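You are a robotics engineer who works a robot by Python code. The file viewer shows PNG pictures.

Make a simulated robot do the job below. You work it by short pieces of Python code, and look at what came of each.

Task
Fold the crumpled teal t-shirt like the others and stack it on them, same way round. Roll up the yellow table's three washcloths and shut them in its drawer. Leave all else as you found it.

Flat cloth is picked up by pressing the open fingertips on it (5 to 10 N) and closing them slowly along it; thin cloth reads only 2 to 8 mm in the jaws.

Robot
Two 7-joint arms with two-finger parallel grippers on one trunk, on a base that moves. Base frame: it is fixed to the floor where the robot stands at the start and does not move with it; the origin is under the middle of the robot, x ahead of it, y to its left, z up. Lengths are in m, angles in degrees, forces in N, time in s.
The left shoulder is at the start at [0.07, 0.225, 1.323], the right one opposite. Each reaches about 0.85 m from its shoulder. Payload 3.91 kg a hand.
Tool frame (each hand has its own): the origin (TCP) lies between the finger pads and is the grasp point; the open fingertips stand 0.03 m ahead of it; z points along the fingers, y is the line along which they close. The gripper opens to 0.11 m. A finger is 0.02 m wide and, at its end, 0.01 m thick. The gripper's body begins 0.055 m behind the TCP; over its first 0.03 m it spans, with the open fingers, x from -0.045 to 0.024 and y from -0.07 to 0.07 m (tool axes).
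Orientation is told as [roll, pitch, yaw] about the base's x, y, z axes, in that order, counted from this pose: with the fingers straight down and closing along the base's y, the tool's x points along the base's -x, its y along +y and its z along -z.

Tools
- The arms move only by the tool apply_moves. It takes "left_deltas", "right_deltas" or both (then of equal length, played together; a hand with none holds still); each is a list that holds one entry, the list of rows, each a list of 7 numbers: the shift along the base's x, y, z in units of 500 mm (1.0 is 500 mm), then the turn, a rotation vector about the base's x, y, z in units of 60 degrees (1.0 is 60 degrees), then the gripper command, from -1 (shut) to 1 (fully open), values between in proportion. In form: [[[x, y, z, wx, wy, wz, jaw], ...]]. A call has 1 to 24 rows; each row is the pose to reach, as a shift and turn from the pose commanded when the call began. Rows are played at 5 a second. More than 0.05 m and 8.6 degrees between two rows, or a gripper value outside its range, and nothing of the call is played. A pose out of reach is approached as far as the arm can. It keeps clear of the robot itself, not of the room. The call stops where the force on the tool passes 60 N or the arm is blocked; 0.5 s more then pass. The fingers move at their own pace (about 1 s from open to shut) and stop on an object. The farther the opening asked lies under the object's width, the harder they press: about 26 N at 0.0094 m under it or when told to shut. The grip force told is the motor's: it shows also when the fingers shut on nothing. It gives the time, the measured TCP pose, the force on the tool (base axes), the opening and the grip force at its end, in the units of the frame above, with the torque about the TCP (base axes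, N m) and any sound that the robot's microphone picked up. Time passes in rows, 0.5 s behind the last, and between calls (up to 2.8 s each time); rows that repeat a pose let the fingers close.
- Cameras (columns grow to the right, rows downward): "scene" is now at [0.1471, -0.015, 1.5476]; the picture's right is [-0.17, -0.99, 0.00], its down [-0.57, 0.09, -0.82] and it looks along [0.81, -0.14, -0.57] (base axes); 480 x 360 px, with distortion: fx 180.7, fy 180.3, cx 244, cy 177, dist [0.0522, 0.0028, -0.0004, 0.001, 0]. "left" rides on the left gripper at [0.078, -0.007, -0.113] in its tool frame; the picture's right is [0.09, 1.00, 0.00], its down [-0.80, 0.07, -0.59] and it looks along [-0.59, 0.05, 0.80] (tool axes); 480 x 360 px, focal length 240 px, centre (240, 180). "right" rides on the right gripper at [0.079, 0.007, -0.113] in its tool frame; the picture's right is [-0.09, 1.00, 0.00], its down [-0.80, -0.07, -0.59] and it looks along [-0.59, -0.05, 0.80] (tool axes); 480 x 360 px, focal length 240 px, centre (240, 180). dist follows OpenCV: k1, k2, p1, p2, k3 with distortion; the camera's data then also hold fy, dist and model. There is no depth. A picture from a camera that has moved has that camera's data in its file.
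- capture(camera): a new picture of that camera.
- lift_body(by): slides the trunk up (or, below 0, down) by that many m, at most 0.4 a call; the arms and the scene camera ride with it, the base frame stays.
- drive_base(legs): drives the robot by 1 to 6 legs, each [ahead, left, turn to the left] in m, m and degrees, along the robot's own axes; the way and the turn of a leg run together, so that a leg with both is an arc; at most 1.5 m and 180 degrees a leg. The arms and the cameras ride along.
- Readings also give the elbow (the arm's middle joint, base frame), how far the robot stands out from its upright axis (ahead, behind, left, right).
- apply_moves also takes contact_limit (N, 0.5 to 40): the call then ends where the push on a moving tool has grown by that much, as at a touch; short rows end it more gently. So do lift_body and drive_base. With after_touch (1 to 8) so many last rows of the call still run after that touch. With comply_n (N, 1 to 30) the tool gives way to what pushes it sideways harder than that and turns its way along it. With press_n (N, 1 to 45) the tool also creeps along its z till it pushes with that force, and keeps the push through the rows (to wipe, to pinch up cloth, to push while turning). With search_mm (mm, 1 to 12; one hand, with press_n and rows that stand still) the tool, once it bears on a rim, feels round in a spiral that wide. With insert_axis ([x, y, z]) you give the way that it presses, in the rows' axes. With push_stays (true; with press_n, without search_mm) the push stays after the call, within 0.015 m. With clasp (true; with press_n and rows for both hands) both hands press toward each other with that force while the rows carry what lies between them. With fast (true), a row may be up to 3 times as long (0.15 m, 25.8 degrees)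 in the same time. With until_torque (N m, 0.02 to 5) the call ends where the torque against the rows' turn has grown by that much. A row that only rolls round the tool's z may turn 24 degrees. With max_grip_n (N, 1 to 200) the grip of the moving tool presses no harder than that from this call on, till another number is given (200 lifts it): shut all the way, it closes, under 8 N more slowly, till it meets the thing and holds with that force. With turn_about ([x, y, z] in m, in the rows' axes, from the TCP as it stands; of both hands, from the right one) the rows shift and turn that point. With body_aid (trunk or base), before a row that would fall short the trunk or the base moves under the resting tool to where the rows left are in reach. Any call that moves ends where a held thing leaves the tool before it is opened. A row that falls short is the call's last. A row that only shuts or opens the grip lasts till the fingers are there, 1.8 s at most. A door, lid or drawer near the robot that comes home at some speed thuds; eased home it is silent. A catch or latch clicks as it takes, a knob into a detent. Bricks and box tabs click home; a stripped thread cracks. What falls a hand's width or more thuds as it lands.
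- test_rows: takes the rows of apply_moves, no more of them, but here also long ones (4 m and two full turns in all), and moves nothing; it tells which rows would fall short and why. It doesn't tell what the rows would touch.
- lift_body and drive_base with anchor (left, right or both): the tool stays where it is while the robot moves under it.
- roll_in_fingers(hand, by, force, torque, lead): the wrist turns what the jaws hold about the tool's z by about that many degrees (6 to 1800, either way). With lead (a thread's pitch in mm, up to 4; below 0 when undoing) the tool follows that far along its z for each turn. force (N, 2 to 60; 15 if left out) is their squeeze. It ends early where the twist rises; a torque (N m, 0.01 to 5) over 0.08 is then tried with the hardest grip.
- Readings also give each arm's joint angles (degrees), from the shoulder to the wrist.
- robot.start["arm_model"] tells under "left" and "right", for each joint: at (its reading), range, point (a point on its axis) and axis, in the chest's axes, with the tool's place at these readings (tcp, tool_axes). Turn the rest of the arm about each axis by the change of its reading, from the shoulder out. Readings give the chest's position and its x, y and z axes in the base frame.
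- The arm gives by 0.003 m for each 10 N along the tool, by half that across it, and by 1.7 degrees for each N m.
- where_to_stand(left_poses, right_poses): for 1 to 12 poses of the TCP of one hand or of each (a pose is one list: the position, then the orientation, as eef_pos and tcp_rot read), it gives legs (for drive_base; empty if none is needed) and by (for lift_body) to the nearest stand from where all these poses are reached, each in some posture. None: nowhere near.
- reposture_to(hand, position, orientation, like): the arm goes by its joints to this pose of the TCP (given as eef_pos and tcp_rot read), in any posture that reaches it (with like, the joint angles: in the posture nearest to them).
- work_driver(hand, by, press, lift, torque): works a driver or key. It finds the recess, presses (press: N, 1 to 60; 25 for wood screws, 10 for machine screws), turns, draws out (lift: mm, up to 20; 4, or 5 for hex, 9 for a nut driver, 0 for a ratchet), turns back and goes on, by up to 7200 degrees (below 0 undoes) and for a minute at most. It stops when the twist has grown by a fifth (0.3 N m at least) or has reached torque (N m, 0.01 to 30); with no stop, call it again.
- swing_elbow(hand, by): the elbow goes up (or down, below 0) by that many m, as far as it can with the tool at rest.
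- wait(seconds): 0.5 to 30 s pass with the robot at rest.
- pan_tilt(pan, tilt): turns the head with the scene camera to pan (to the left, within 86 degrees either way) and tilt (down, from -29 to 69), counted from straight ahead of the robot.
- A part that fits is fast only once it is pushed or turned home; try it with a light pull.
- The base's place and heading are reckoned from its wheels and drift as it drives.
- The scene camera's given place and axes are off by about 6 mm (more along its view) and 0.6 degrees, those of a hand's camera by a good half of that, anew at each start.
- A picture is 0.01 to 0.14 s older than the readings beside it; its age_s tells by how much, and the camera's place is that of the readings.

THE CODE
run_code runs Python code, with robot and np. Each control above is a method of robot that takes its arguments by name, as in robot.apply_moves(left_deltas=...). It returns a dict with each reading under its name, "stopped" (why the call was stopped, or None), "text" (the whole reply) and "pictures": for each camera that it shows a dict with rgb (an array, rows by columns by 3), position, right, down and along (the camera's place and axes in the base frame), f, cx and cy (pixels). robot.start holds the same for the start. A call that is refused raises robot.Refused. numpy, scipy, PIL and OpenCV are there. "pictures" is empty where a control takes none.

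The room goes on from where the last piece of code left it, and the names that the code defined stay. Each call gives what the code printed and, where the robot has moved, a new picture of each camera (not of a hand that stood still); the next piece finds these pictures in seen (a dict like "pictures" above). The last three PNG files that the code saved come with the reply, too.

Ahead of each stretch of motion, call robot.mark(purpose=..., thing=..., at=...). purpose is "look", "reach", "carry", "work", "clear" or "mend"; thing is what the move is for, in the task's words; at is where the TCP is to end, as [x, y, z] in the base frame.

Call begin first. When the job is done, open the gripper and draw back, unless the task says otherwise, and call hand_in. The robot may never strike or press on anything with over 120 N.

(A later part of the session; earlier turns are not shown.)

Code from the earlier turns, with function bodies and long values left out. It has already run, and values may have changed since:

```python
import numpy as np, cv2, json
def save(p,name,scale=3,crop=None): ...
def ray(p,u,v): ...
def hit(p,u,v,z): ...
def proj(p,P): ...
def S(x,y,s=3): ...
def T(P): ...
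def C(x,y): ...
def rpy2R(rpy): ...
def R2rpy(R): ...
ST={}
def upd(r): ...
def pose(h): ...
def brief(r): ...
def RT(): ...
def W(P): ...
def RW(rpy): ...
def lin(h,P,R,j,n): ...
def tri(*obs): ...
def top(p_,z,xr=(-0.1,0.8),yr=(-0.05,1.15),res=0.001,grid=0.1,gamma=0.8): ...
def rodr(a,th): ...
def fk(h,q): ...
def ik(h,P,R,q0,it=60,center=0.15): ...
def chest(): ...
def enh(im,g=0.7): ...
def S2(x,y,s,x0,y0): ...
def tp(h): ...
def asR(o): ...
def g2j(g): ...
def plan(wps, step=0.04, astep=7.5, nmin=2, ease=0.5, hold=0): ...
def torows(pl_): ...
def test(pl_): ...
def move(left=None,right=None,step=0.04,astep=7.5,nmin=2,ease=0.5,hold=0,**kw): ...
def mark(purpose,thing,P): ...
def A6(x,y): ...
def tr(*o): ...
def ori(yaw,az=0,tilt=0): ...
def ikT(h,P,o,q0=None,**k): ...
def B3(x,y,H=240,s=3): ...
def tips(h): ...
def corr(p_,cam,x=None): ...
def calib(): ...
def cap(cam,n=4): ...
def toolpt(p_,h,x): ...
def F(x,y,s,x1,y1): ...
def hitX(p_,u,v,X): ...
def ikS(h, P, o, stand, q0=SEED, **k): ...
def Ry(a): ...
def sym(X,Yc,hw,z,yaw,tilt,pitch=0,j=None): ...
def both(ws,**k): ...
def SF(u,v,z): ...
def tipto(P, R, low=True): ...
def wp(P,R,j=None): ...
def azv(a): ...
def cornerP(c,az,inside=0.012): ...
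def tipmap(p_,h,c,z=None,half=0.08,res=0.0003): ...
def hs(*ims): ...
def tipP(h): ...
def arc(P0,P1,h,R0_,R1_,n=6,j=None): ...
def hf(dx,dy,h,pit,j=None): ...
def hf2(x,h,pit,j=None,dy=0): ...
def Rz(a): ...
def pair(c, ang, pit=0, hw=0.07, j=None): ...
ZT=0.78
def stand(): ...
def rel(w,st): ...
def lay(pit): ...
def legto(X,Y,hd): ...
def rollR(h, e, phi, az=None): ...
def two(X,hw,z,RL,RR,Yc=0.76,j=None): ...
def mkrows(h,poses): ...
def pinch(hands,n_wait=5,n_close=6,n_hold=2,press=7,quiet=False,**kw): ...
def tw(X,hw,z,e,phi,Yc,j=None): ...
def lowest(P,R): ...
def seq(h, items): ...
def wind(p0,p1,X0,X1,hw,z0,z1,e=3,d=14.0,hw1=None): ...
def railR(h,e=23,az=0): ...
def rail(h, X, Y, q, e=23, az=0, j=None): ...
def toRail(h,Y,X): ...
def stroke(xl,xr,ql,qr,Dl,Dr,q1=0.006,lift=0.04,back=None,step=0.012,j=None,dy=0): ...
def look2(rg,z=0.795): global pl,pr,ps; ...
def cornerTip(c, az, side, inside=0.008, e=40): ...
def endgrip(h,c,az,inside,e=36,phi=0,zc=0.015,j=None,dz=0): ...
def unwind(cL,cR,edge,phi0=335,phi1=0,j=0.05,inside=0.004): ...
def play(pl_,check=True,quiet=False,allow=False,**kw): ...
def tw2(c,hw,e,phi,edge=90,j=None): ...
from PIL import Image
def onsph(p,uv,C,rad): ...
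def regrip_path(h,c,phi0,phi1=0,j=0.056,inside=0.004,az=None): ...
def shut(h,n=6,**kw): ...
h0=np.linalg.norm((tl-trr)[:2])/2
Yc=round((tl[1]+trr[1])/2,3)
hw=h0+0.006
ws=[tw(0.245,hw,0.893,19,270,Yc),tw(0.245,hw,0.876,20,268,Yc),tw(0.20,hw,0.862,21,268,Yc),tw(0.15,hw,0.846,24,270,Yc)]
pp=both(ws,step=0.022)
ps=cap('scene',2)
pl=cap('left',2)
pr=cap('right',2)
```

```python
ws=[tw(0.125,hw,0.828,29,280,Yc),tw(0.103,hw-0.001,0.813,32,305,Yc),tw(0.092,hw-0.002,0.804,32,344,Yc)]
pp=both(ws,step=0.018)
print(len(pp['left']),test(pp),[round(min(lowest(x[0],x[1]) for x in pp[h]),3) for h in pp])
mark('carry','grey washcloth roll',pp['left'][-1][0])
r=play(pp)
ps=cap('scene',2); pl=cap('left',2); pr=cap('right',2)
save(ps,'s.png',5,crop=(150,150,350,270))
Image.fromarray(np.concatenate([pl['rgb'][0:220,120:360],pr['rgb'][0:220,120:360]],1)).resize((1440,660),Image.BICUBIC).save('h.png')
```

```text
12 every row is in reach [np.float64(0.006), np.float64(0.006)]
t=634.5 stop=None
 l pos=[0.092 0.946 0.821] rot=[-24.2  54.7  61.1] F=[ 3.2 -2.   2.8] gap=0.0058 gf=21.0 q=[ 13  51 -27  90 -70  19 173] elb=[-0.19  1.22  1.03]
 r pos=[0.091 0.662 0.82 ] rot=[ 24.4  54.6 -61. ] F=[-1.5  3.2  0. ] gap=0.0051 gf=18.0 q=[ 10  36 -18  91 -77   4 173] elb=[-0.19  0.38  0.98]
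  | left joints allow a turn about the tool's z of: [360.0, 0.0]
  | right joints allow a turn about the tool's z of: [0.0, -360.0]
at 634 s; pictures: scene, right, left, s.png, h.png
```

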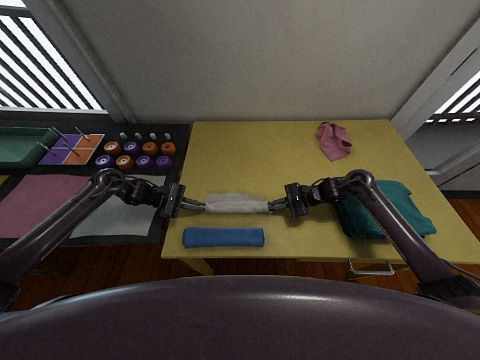

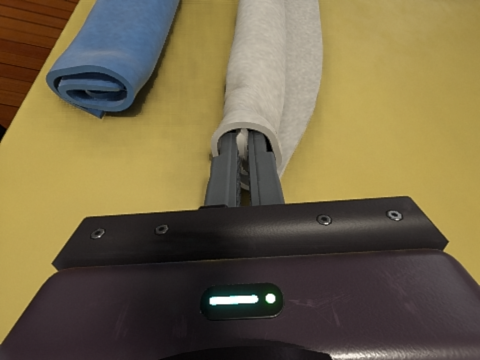

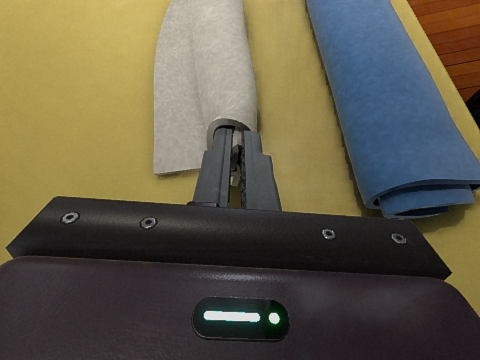

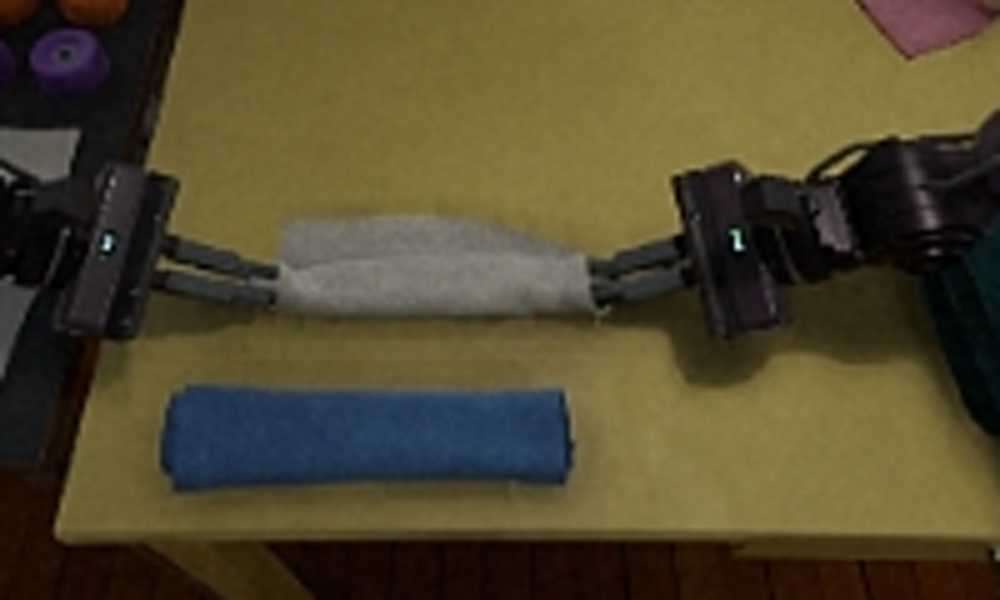

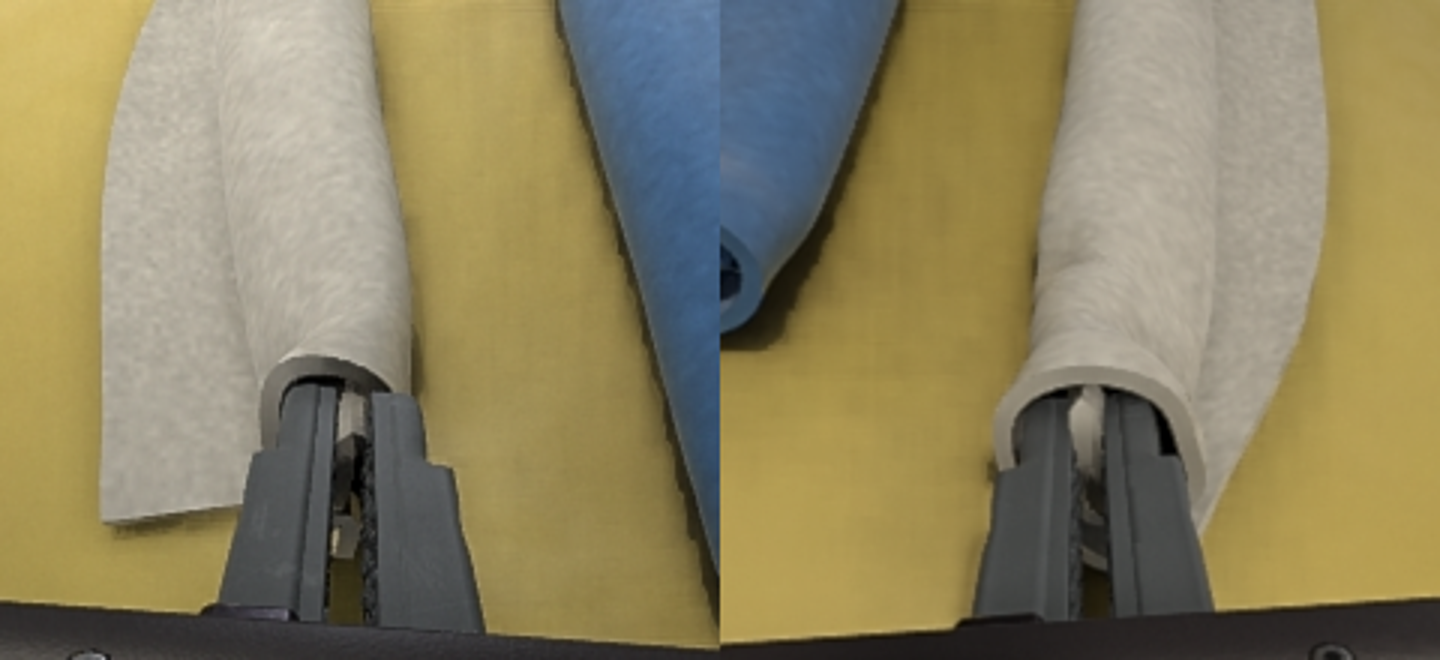

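```python
P,R=tp('right')
mark('clear','grey washcloth roll',P+[0,-0.045,0.012])
r=play({'right':[(P,R,g2j(0.017))]*4},quiet=True)
a=tw(0.092,hw+0.02,0.808,32,342,Yc)[1];b=tw(0.092,hw+0.046,0.815,33,338,Yc,j=g2j(0.02))[1]
r=play(plan({'right':[a,b]},step=0.012))
pr=cap('right',2);ps=cap('scene',2)
save(pr,'r0.png',4,crop=(120,0,360,220));save(ps,'s.png',5,crop=(150,150,350,270))
```

```text
t=637.0 stop=None
 l pos=[0.092 0.947 0.821] rot=[-23.4  54.8  61.9] F=[ 2.3 -0.4  1.7] gap=0.0058 gf=20.3 q=[ 13  51 -27  90 -70  19 173] elb=[-0.19  1.22  1.03]
 r pos=[0.092 0.614 0.831] rot=[ 29.5  51.1 -53.8] F=[-1.7  2.1 -1.6] gap=0.0201 gf=0.0 q=[ 12  47 -22  93 -74  13 169] elb=[-0.19  0.33  1.02]
  | right joints allow a turn about the tool's z of: [0.0, -360.0]
at 637 s; pictures: scene, right, r0.png, s.png
```

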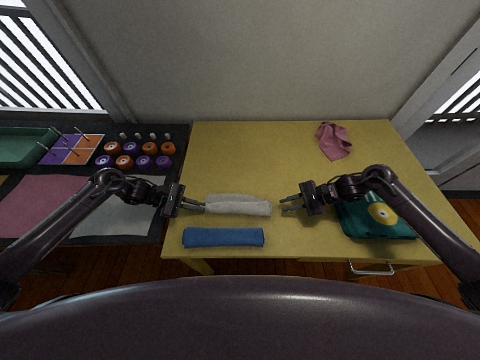

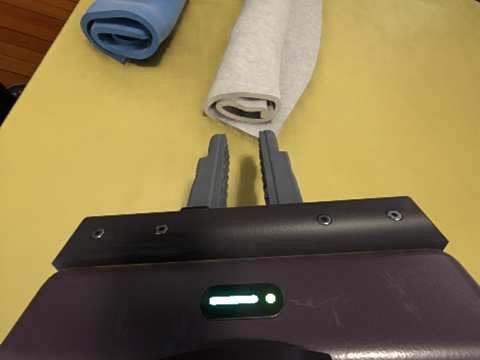

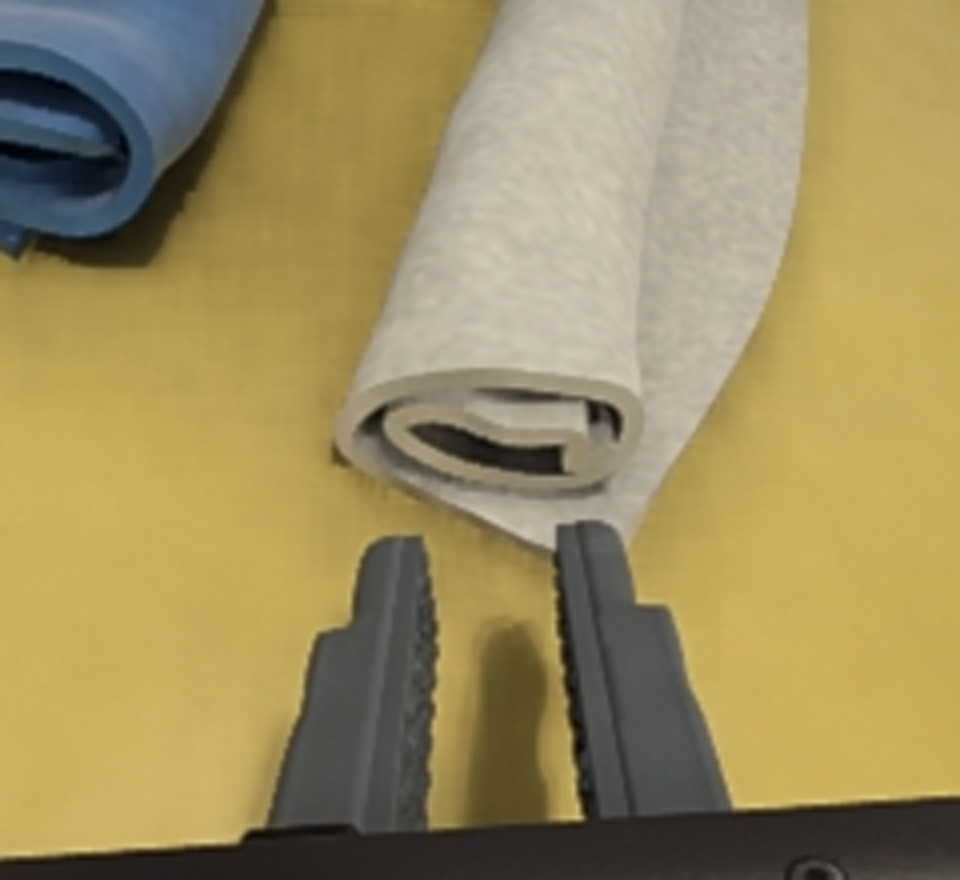

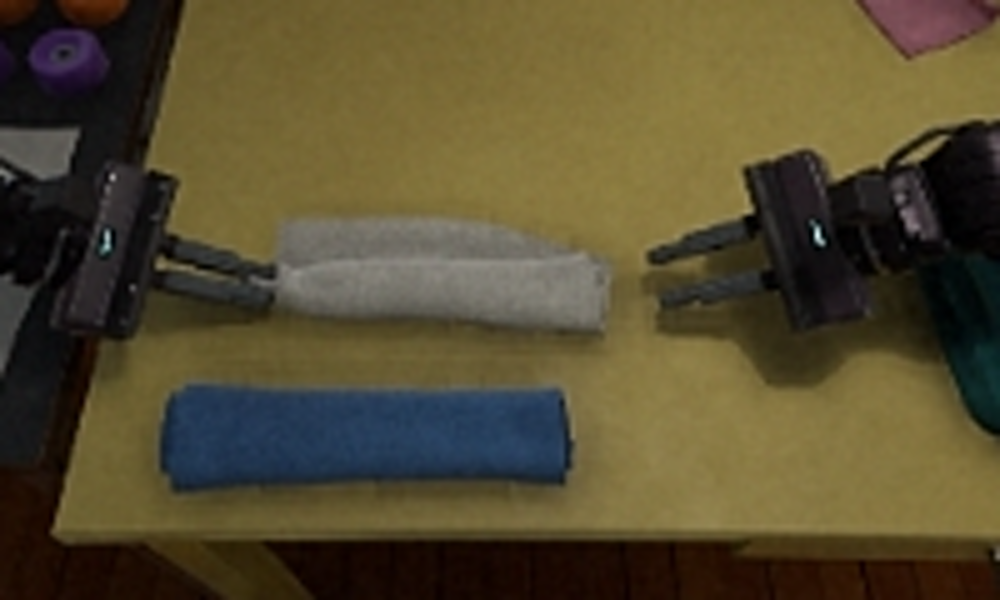

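```python
e1=T(hit(pr,120+337/4,440/4,ZT+0.015));e2=T(hit(pr,120+645/4,415/4,ZT+0.015));print(e1,e2)
cR=np.array([(e1[0]+e2[0])/2,(e1[1]+e2[1])/2-0.002])
pp=regrip_path('right',cR,338,-3,j=0.066)
print(len(pp['right']),test(pp),round(min(lowest(x[0],x[1]) for x in pp['right']),3))
mark('reach','grey washcloth roll end',pp['right'][-1][0])
r=play(pp,fast=True)
pr=cap('right',2)
Image.fromarray(tipmap(pr,'right',(0.085,0.68),z=ZT+0.015,half=0.07,res=0.0002)).save('t.png')
```

```text
[0.06  0.672 0.795] [0.122 0.7   0.795]
23 every row is in reach 0.032
t=642.3 stop=None
 l pos=[0.092 0.947 0.821] rot=[-23.4  54.8  61.9] F=[2.6 0.5 1.5] gap=0.0058 gf=20.9 q=[ 13  50 -27  90 -70  19 173] elb=[-0.19  1.22  1.03]
 r pos=[0.091 0.655 0.84 ] rot=[  4.5  53.6 -84.9] F=[-1.3  0.1  0.9] gap=0.0670 gf=0.0 q=[  38   61  -65  103  -45   19 -153] elb=[-0.15  0.29  1.1 ]
  | right joints allow a turn about the tool's z of: [340.0, -20.0]
at 642 s; pictures: scene, right, t.png
```

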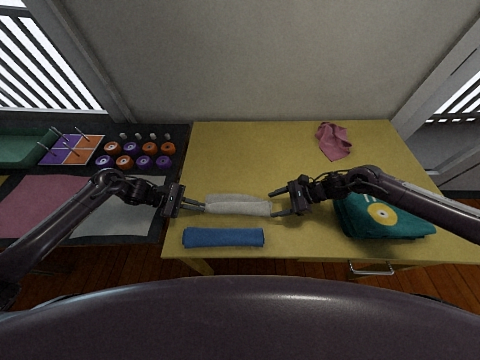

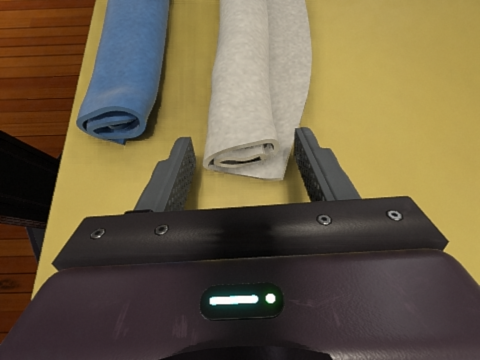

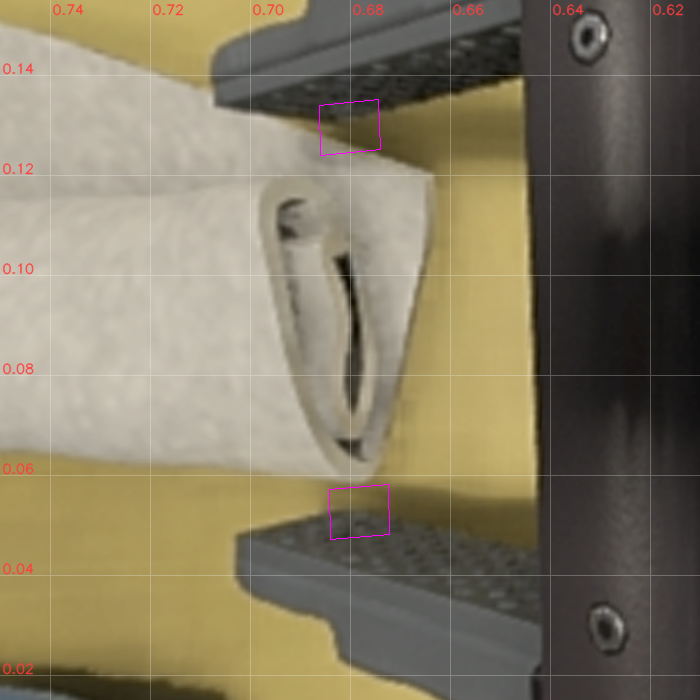

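```python
cR=np.array([0.089,0.688])
a=endgrip('right',cR,90,0.021,38,-3,zc=0.02)
mark('reach','grey washcloth roll end',a[0])
r=play(plan({'right':[a]},step=0.012),quiet=True)
r=shut('right',7)
P,R=tp('left')
mark('clear','grey washcloth roll end',P+[0,0.045,0.012])
r=play({'left':[(P,R,g2j(0.019))]*4},quiet=True)
a=tw(0.092,hw+0.018,0.808,32,342,Yc)[0];b=tw(0.092,hw+0.04,0.813,33,338,Yc,j=g2j(0.022))[0]
r=play(plan({'left':[a,b]},step=0.012))
pr=cap('right',2);pl=cap('left',2);ps=cap('scene',2)
Image.fromarray(np.concatenate([pl['rgb'][0:220,120:360],pr['rgb'][0:220,120:360]],1)).resize((1440,660),Image.BICUBIC).save('h.png');save(ps,'s.png',5,crop=(150,150,350,270))
```

```text
t=647.1 stop=None
 l pos=[0.092 0.947 0.821] rot=[-23.4  54.8  61.8] F=[2.5 0.2 1.5] gap=0.0058 gf=20.2 q=[ 13  50 -27  90 -70  19 173] elb=[-0.19  1.22  1.03]
 r pos=[0.089 0.685 0.819] rot=[  3.7  52.2 -84.9] F=[0.3 0.7 3.7] gap=0.0129 gf=15.5 q=[  38   55  -67  101  -45   15 -153] elb=[-0.13  0.31  1.08]
  | right joints allow a turn about the tool's z of: [340.0, -20.0]
t=649.9 stop=None
 l pos=[0.092 0.988 0.829] rot=[-30.1  50.9  53.5] F=[ 1.8  1.2 -0.3] gap=0.0218 gf=0.0 q=[ 13  56 -26  89 -72  23 165] elb=[-0.19  1.24  1.05]
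 r pos=[0.089 0.685 0.819] rot=[  3.7  52.1 -84.9] F=[0.1 0.3 3.6] gap=0.0129 gf=15.8 q=[  38   55  -67  101  -45   14 -153] elb=[-0.13  0.31  1.08]
  | left joints allow a turn about the tool's z of: [350.0, -10.0]
at 650 s; pictures: scene, right, left, h.png, s.png
```

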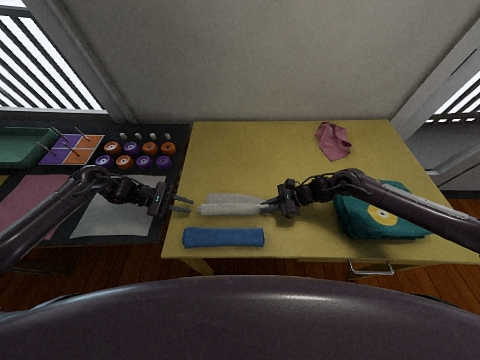

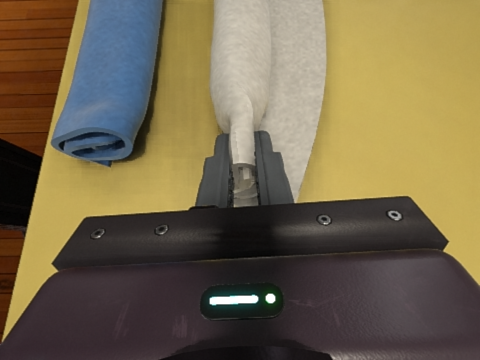

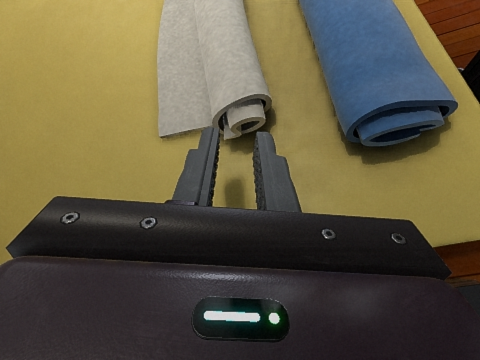

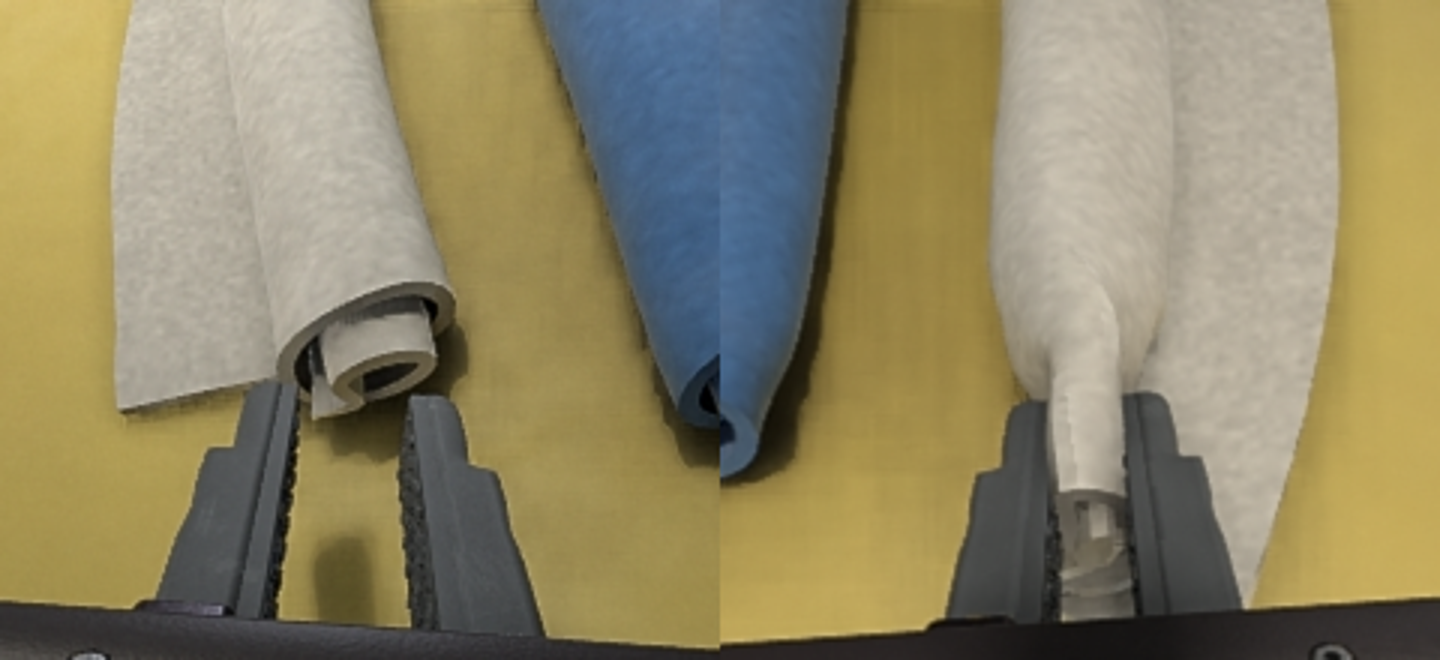

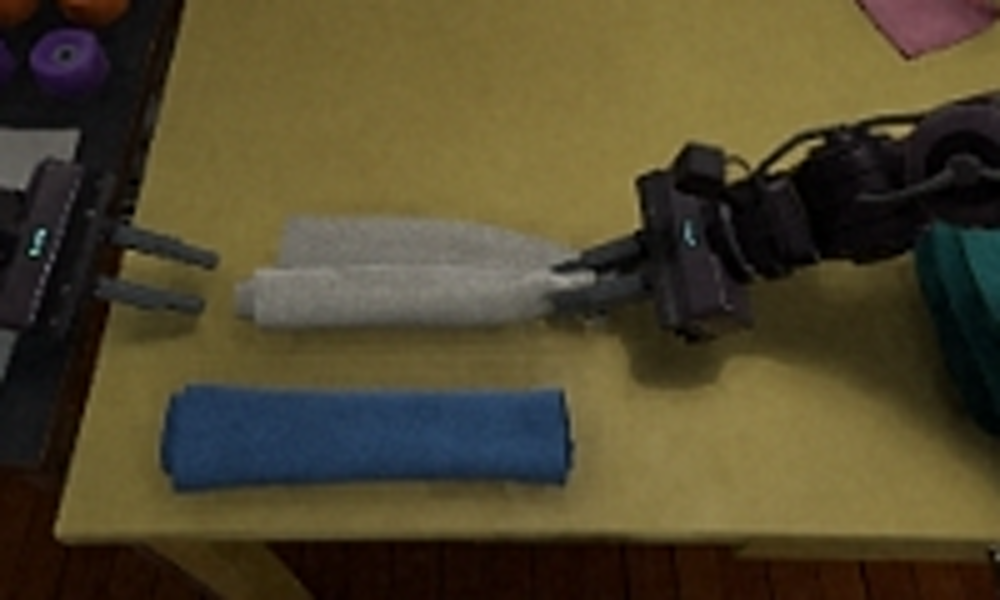

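```python
e1=T(hit(pl,120+278/3,372/3,ZT+0.017));e2=T(hit(pl,120+455/3,305/3,ZT+0.017));print(e1,e2)
cL=np.array([(e1[0]+e2[0])/2,(e1[1]+e2[1])/2+0.002])
pp=regrip_path('left',cL,338,-3,j=0.056)
print(len(pp['left']),test(pp),round(min(lowest(x[0],x[1]) for x in pp['left']),3))
mark('reach','grey washcloth roll end',pp['left'][-1][0])
r=play(pp,fast=True)
pl=cap('left',2)
Image.fromarray(tipmap(pl,'left',(0.09,0.92),z=ZT+0.017,half=0.07,res=0.0002)).save('t.png')
```

```text
[0.111 0.931 0.797] [0.064 0.927 0.797]
23 every row is in reach 0.03
t=654.9 stop=None
 l pos=[0.087 0.961 0.84 ] rot=[-4.3 53.9 84.9] F=[ 3.1  0.4 -0.3] gap=0.0547 gf=0.2 q=[  34   68  -60  100  -48   28 -159] elb=[-0.17  1.27  1.12]
 r pos=[0.089 0.685 0.819] rot=[  3.7  52.2 -84.9] F=[-0.4  0.2  4.4] gap=0.0129 gf=15.9 q=[  38   55  -67  101  -45   14 -153] elb=[-0.13  0.31  1.08]
  | left joints allow a turn about the tool's z of: [10.0, -340.0]
at 655 s; pictures: scene, left, t.png
```

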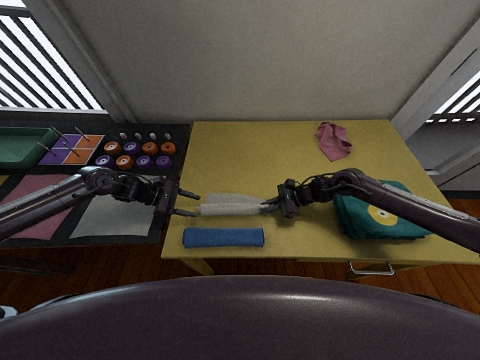

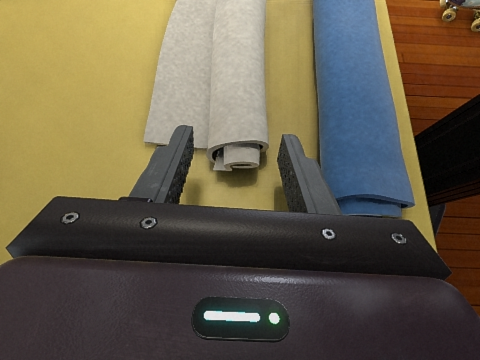

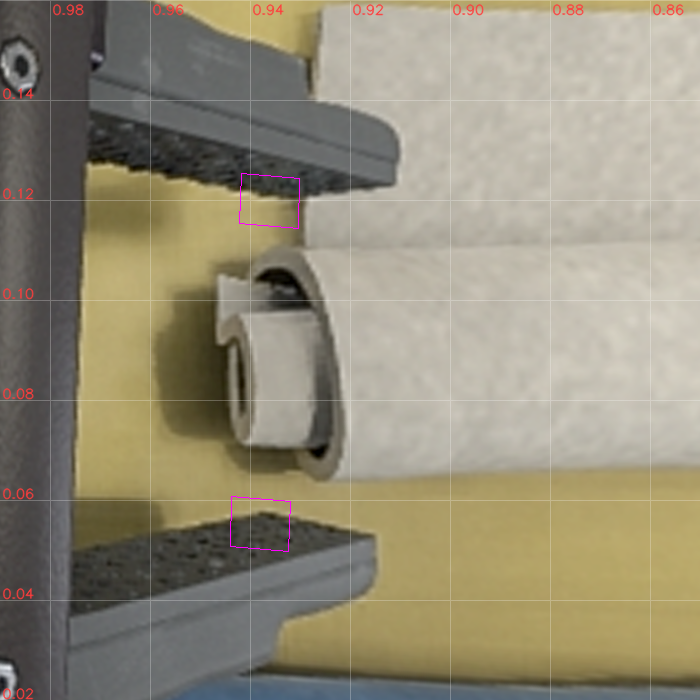

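```python
cL=np.array([0.0875,0.929])
a=endgrip('left',cL,-90,0.017,38,-3,zc=0.02)
mark('reach','grey washcloth roll end',a[0])
r=play(plan({'left':[a]},step=0.012),quiet=True)
r=shut('left',7,quiet=True)
tl,trr=tipP('left'),tipP('right');h0=np.linalg.norm((tl-trr)[:2])/2;Yc=round((tl[1]+trr[1])/2,3);print(h0,Yc,ST['left_finger_gap'],ST['left_finger_force'])
ws=[tw(0.093,h0+0.001,0.806,39,30,Yc),tw(0.10,h0+0.002,0.809,41,80,Yc),tw(0.105,h0+0.002,0.808,42,132,Yc)]
pp=both(ws,step=0.02)
print(len(pp['left']),test(pp),[round(min(lowest(x[0],x[1]) for x in pp[h]),3) for h in pp])
mark('work','roll up the grey washcloth',ws[-1][0][0])
r=play(pp)
pr=cap('right',2);pl=cap('left',2);ps=cap('scene',2)
Image.fromarray(np.concatenate([pl['rgb'][0:220,120:360],pr['rgb'][0:220,120:360]],1)).resize((1440,660),Image.BICUBIC).save('h.png');save(ps,'s.png',5,crop=(150,150,350,270))
```

```text
0.10124134730175406 0.81 0.0105 16.1
21 every row is in reach [np.float64(0.019), np.float64(0.019)]
t=663.9 stop=None
 l pos=[0.103 0.932 0.825] rot=[  40.3  -30.7 -149.1] F=[ 1.5 -6.3 -0.1] gap=0.0102 gf=15.6 q=[ 25  56 -43  96 -62  14 -28] elb=[-0.16  1.24  1.06]
 r pos=[0.105 0.688 0.828] rot=[-40.1 -30.4 149.6] F=[-0.5  7.7  0.1] gap=0.0112 gf=19.5 q=[ 28  47 -47  98 -61   5 -22] elb=[-0.14  0.34  1.04]
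  | left joints allow a turn about the tool's z of: [150.0, -200.0]
  | right joints allow a turn about the tool's z of: [200.0, -160.0]
at 664 s; pictures: scene, right, left, h.png, s.png
```

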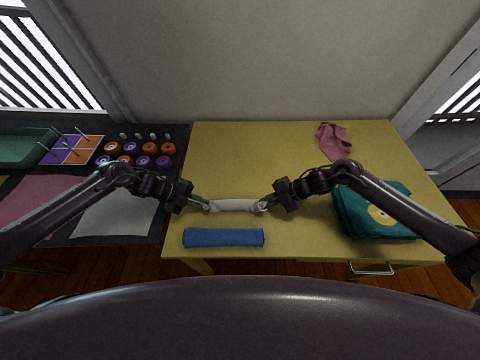

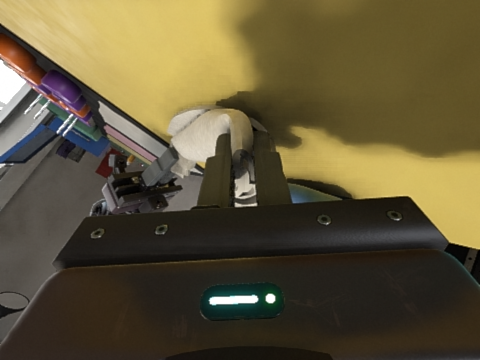

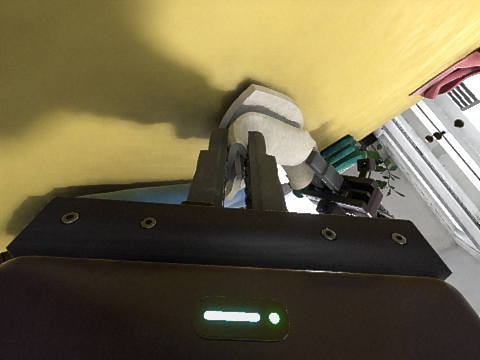

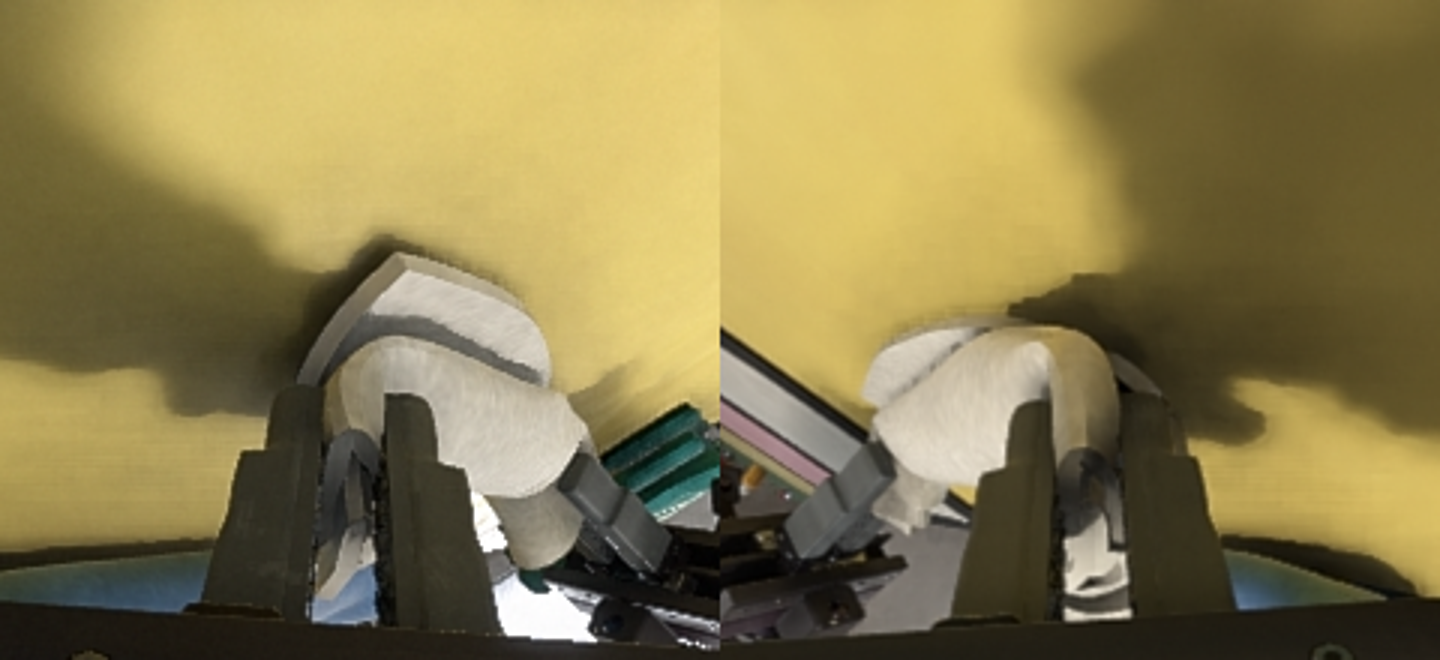

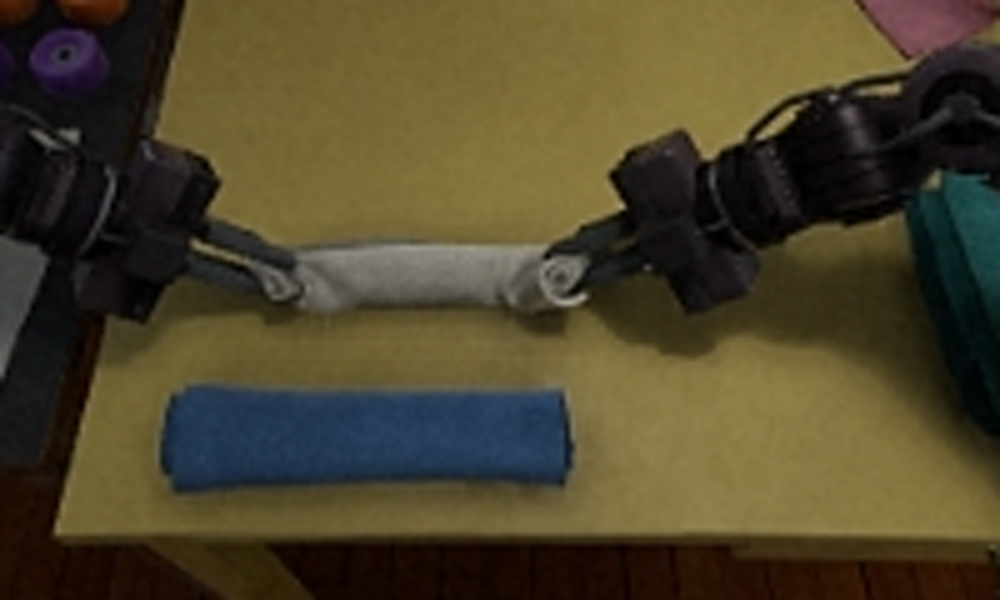

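```python
w=tw(0.10,h0-0.001,0.806,42,130,Yc)
mark('clear','grey washcloth roll',w[1][0]+[0,-0.05,0.03])
pp={'left':[(w[0][0],w[0][1],-1)]*5,'right':[(w[1][0],w[1][1],j) for j in (-1,g2j(0.03),g2j(0.036),g2j(0.036),g2j(0.036))]}
r=play(pp,quiet=True)
a=tw(0.10,h0+0.025,0.812,42,128,Yc)[1];b=tw(0.10,h0+0.055,0.83,42,120,Yc)[1]
r=play(plan({'right':[a,b]},step=0.015),quiet=True)
P,R=tp('left')
mark('clear','grey washcloth roll',w[0][0]+[0,0.05,0.03])
r=play({'left':[(P,R,g2j(0.036))]*4},quiet=True)
a=tw(0.10,h0+0.025,0.812,42,128,Yc)[0];b=tw(0.10,h0+0.055,0.83,42,120,Yc)[0]
r=play(plan({'left':[a,b]},step=0.015))
pr=cap('right',2);pl=cap('left',2);ps=cap('scene',4)
Image.fromarray(np.concatenate([pl['rgb'][40:220,120:360],pr['rgb'][40:220,120:360]],1)).resize((1440,540),Image.BICUBIC).save('h.png')
Image.fromarray(top(ps,ZT+0.012,(-0.1,0.25),(0.55,1.1),0.0005,0.05)).save('t.png')
```

```text
t=678.4 stop=None
 l pos=[0.1   0.989 0.85 ] rot=[  44.2  -21.8 -158.6] F=[ 1.6 -0.4 -1. ] gap=0.0357 gf=0.1 q=[ 25  65 -41  98 -63  21 -41] elb=[-0.18  1.26  1.1 ]
 r pos=[0.1   0.631 0.851] rot=[-43.8 -21.7 158.9] F=[0.2 2.  2.8] gap=0.0364 gf=0.1 q=[ 28  57 -45 102 -62  12 -34] elb=[-0.16  0.3   1.07]
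  | left joints allow a turn about the tool's z of: [140.0, -220.0]
at 678 s; pictures: scene, right, left, h.png, t.png
```

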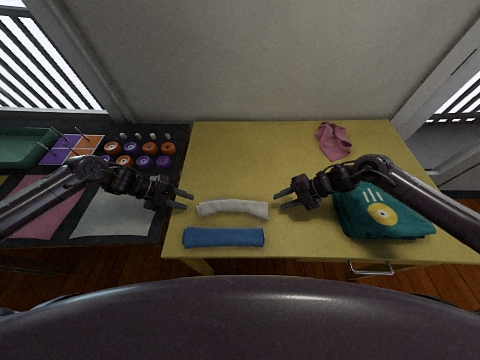

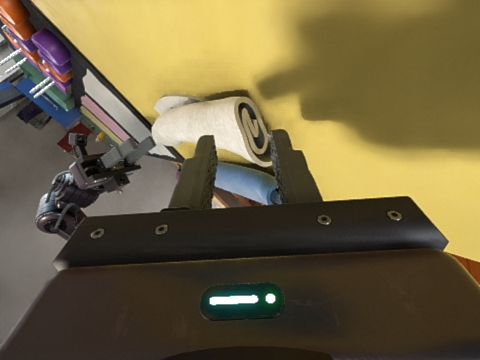

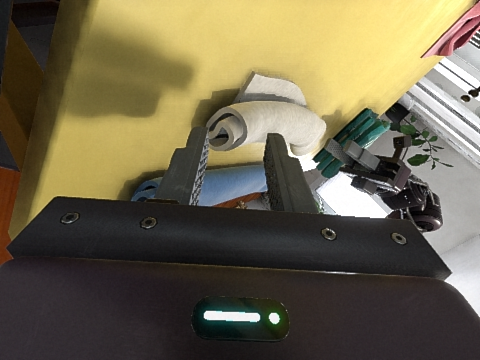

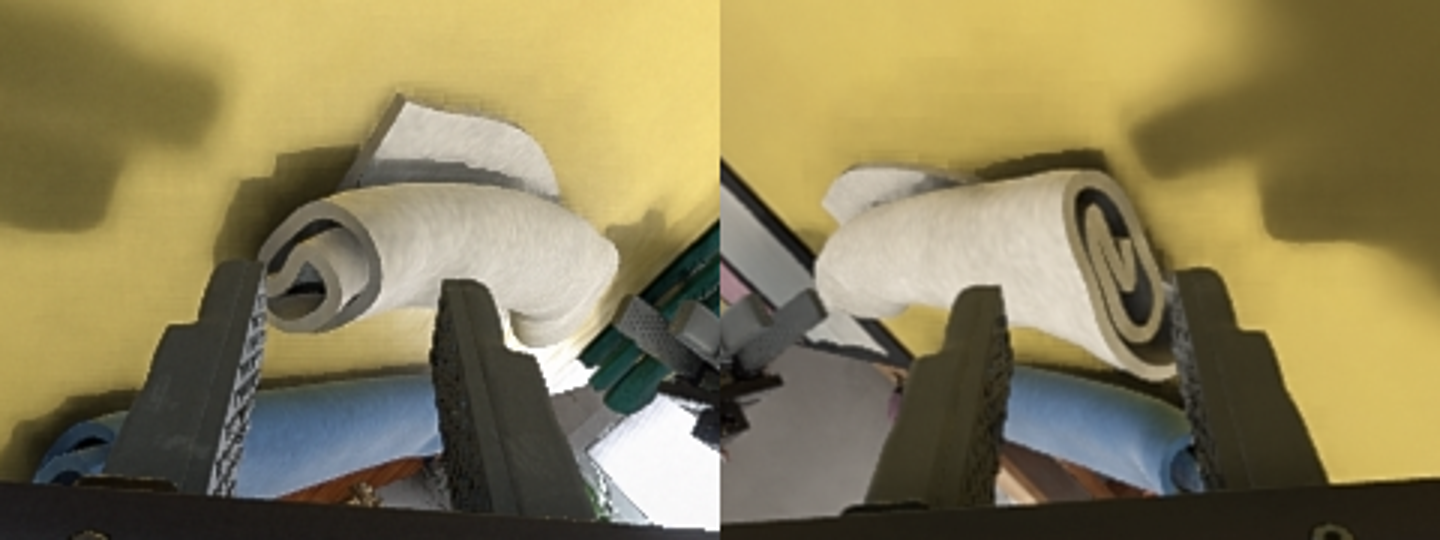

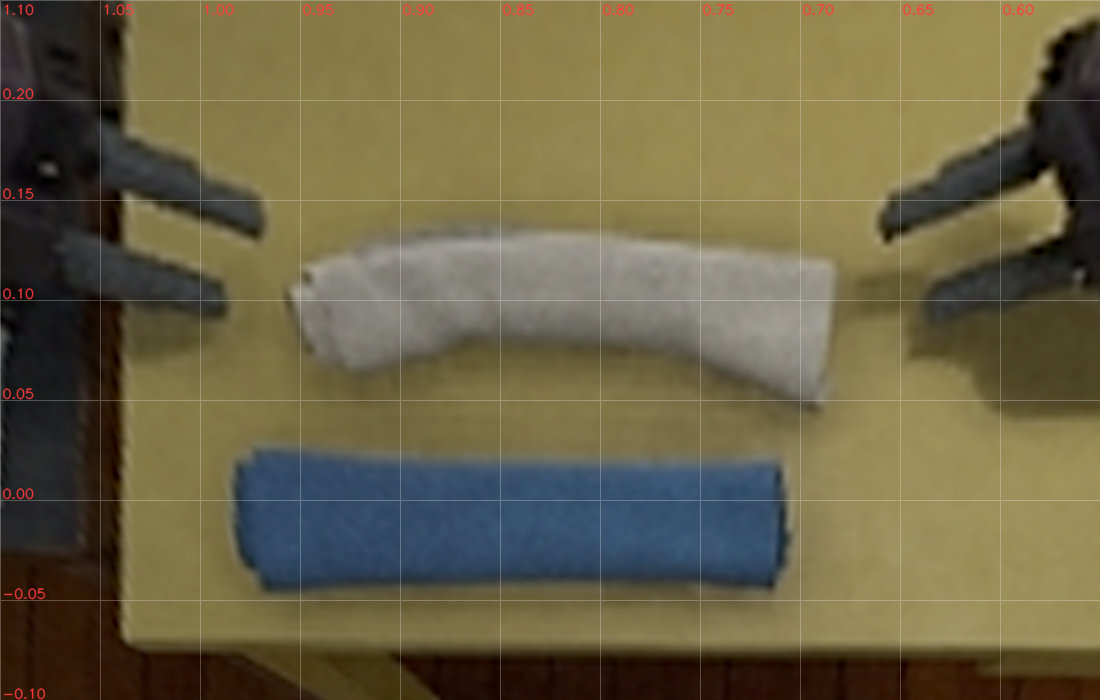

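```python
ps=cap('scene',8)
Image.fromarray(top(ps,ZT+0.004,(0.26,0.62),(0.2,0.5),0.0004,0.05,gamma=0.7)).save('t0.png')
A=np.array([0.32,0.383]);azA=21
tA=cornerTip(A,azA,azA-90,0.008,44)
items=[([0.15,0.61,0.87],44,100,82,None),([0.23,0.53,0.895],46,62,62,None),([0.285,0.43,0.875],45,22,36,None),(tA+[-0.018,-0.007,0.048],44,0,azA,g2j(0.036))]
pp=plan({'right':seq('right',items)},astep=12,step=0.04)
print(len(pp['right']),test(pp), round(min(lowest(x[0],x[1]) for x in pp['right']),3))
def stackclear(P,R):
    best=9
    pts=[(np.array([x,y,z]),0) for x in(-0.045,0.024) for y in(-0.07,0,0.07) for z in(-0.055,-0.085)]+[(np.array([0.09,0,-0.113]),0.025)]+[(np.array([0,0,-z]),0.05) for z in(0.12,0.16,0.2,0.24)]
    for q,rad in pts:
        Q=P+R@q;d=np.maximum(0,np.maximum(np.array([-0.025,0.16,0])-Q,Q-np.array([0.195,0.435,0.85])));best=min(best,np.linalg.norm(d)-rad)
    return round(float(best),3)
print([stackclear(x[0],x[1]) for x in pp['right']], stackclear(*seq('right',[(tA,44,0,azA,None)])[0][:2]))
```

```text
10 every row is in reach 0.069
[0.074, 0.066, 0.062, 0.059, 0.052, 0.051, 0.051, 0.055, 0.037, 0.018] 0.009
at 678 s; pictures: scene, t0.png
```

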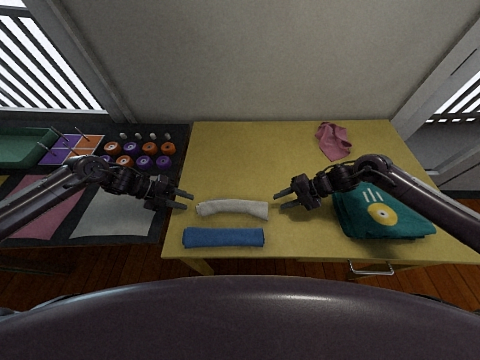

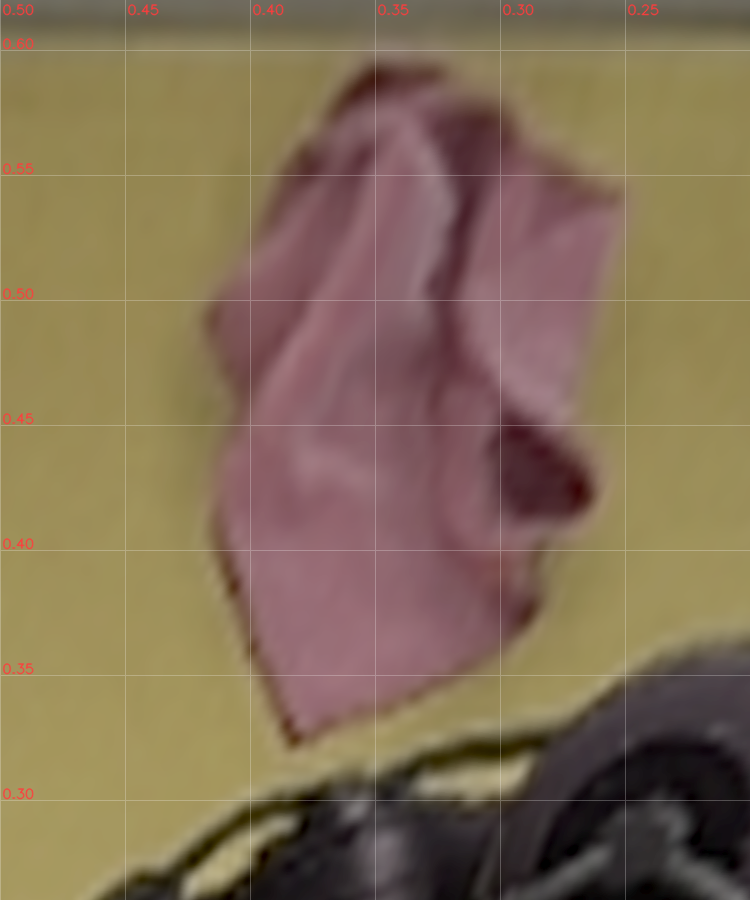

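```python
A=np.array([0.322,0.382]);azA=22;eA=48
tA=cornerTip(A,azA,azA-90,0.008,eA)
items=[([0.15,0.61,0.87],44,100,82,None),([0.23,0.53,0.895],47,62,62,None),([0.29,0.43,0.875],48,22,36,None),(tA+[-0.014,-0.005,0.045],eA,0,azA,g2j(0.036))]
pp=plan({'right':seq('right',items)},astep=12,step=0.04)
print([stackclear(x[0],x[1]) for x in pp['right']], stackclear(*seq('right',[(tA,eA,0,azA,None)])[0][:2]))
mark('reach','pink washcloth',pp['right'][-1][0])
r=play(pp,fast=True)
pr=cap('right',4)
Image.fromarray(tipmap(pr,'right',A+[0.06,-0.02],half=0.12,res=0.00025)).save('t.png')
```

```text
[0.074, 0.066, 0.062, 0.059, 0.054, 0.055, 0.058, 0.062, 0.042, 0.026] 0.017
t=680.9 stop=None
 l pos=[0.1   0.988 0.85 ] rot=[  44.2  -21.9 -158.6] F=[ 1.5  0.1 -1. ] gap=0.0357 gf=0.1 q=[ 25  65 -41  98 -63  21 -41] elb=[-0.18  1.26  1.1 ]
 r pos=[0.308 0.364 0.854] rot=[   0.2   41.8 -157.5] F=[-2.  -0.5 -0.1] gap=0.0364 gf=0.0 q=[  43   62  -53   73  -39    0 -117] elb=[-0.14  0.29  1.12]
  | right joints allow a turn about the tool's z of: [360.0, -60.0]
at 681 s; pictures: scene, right, t.png
```

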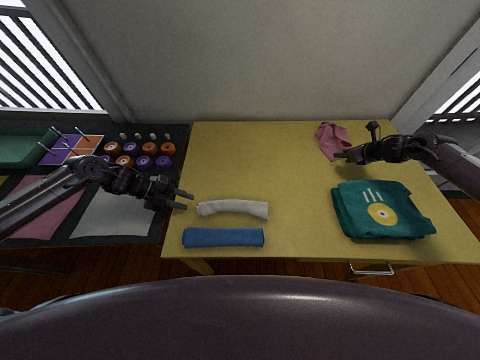

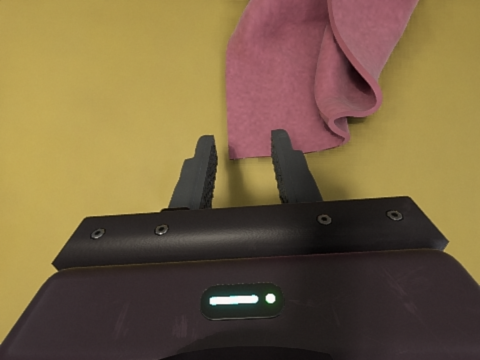

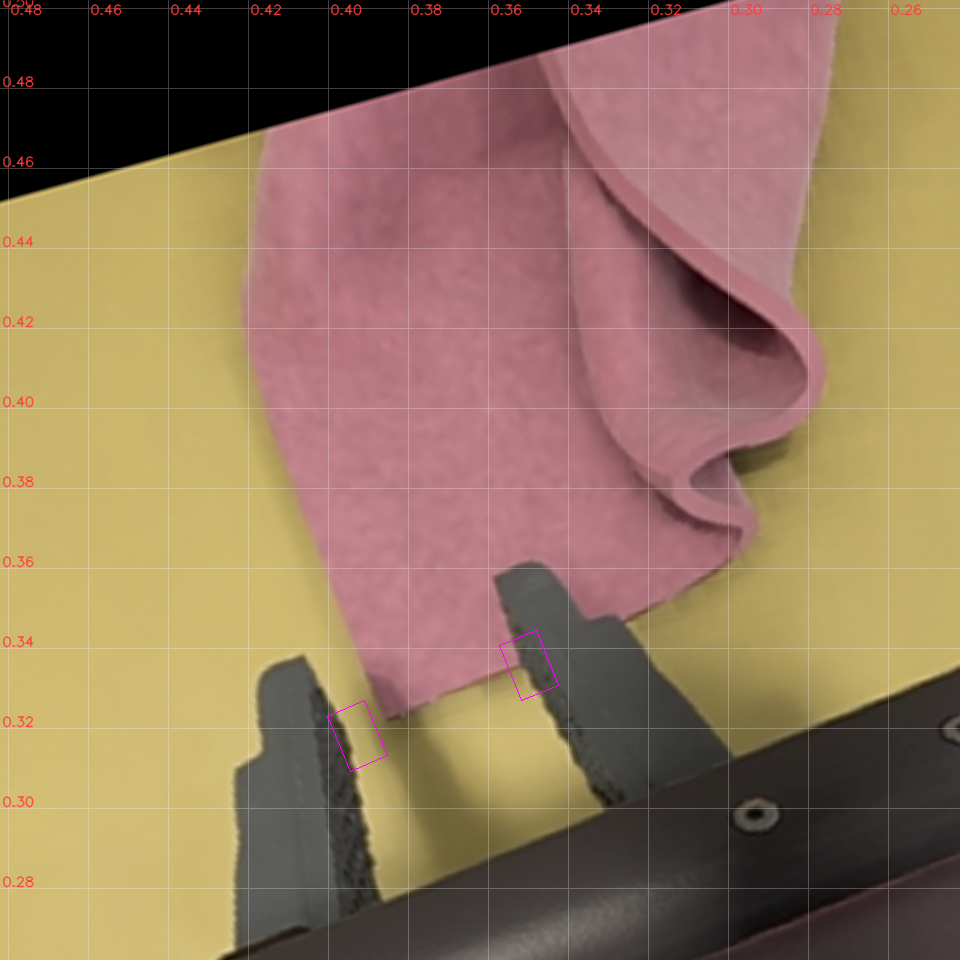

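```python
A=np.array([0.3225,0.385]);azA=21.5
tA=cornerTip(A,azA,azA-90,0.008,eA)
w=seq('right',[(tA+[0,0,0.006],eA,0,azA,None)])
mark('reach','pink washcloth',w[0][0])
r=move(right=w,step=0.018,quiet=True)
r=pinch(['right'],n_wait=4,n_close=6,n_hold=2,press=6,insert_axis=[0,0,-1],max_grip_n=20)
pr=cap('right',3); save(pr,'r0.png',4,crop=(120,40,360,230))
Rr=seq('right',[([0.345,0.39,0.87],44,0,21,None),([0.36,0.45,1.06],33,0,14,None),([0.345,0.61,1.20],24,0,4,None),([0.33,0.78,1.215],22,0,-10,None)])
L=seq('left',[([0.11,0.965,0.855],42,125,-85,None),([0.13,0.945,0.90],34,140,-62,g2j(0.03)),([0.16,0.89,0.955],20,162,-25,None),([0.20,0.80,0.975],5,180,10,None)])
pp=plan({'left':L,'right':Rr},astep=7.5,step=0.04)
print(len(pp['left']),test(pp),[round(min(lowest(x[0],x[1]) for x in pp[h]),3) for h in pp])
print([round(lowest(x[0],x[1]),3) for x in pp['left']])
```

```text
t=691.4 stop=None
 l pos=[0.1   0.988 0.85 ] rot=[  44.2  -21.9 -158.6] F=[ 0.9  0.1 -1.3] gap=0.0357 gf=0.0 q=[ 25  65 -41  98 -63  21 -41] elb=[-0.18  1.26  1.1 ]
 r pos=[0.324 0.372 0.811] rot=[  -0.    42.5 -159. ] F=[-1.  -1.3  5.1] gap=0.0037 gf=26.6 q=[  42   56  -55   65  -34    0 -120] elb=[-0.12  0.31  1.09]
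  | right joints allow a turn about the tool's z of: [360.0, -100.0]
23 every row is in reach [np.float64(0.06), np.float64(0.06)]
[np.float64(0.06), np.float64(0.069), np.float64(0.078), np.float64(0.086), np.float64(0.093), np.float64(0.1), np.float64(0.107), np.float64(0.115), np.float64(0.123), np.float64(0.13), np.float64(0.133), np.float64(0.134), np.float64(0.135), np.float64(0.137), np.float64(0.138), np.float64(0.134), np.float64(0.13), np.float64(0.127), np.float64(0.124), np.float64(0.122), np.float64(0.12), np.float64(0.119), np.float64(0.118)]
at 691 s; pictures: scene, right, r0.png
```

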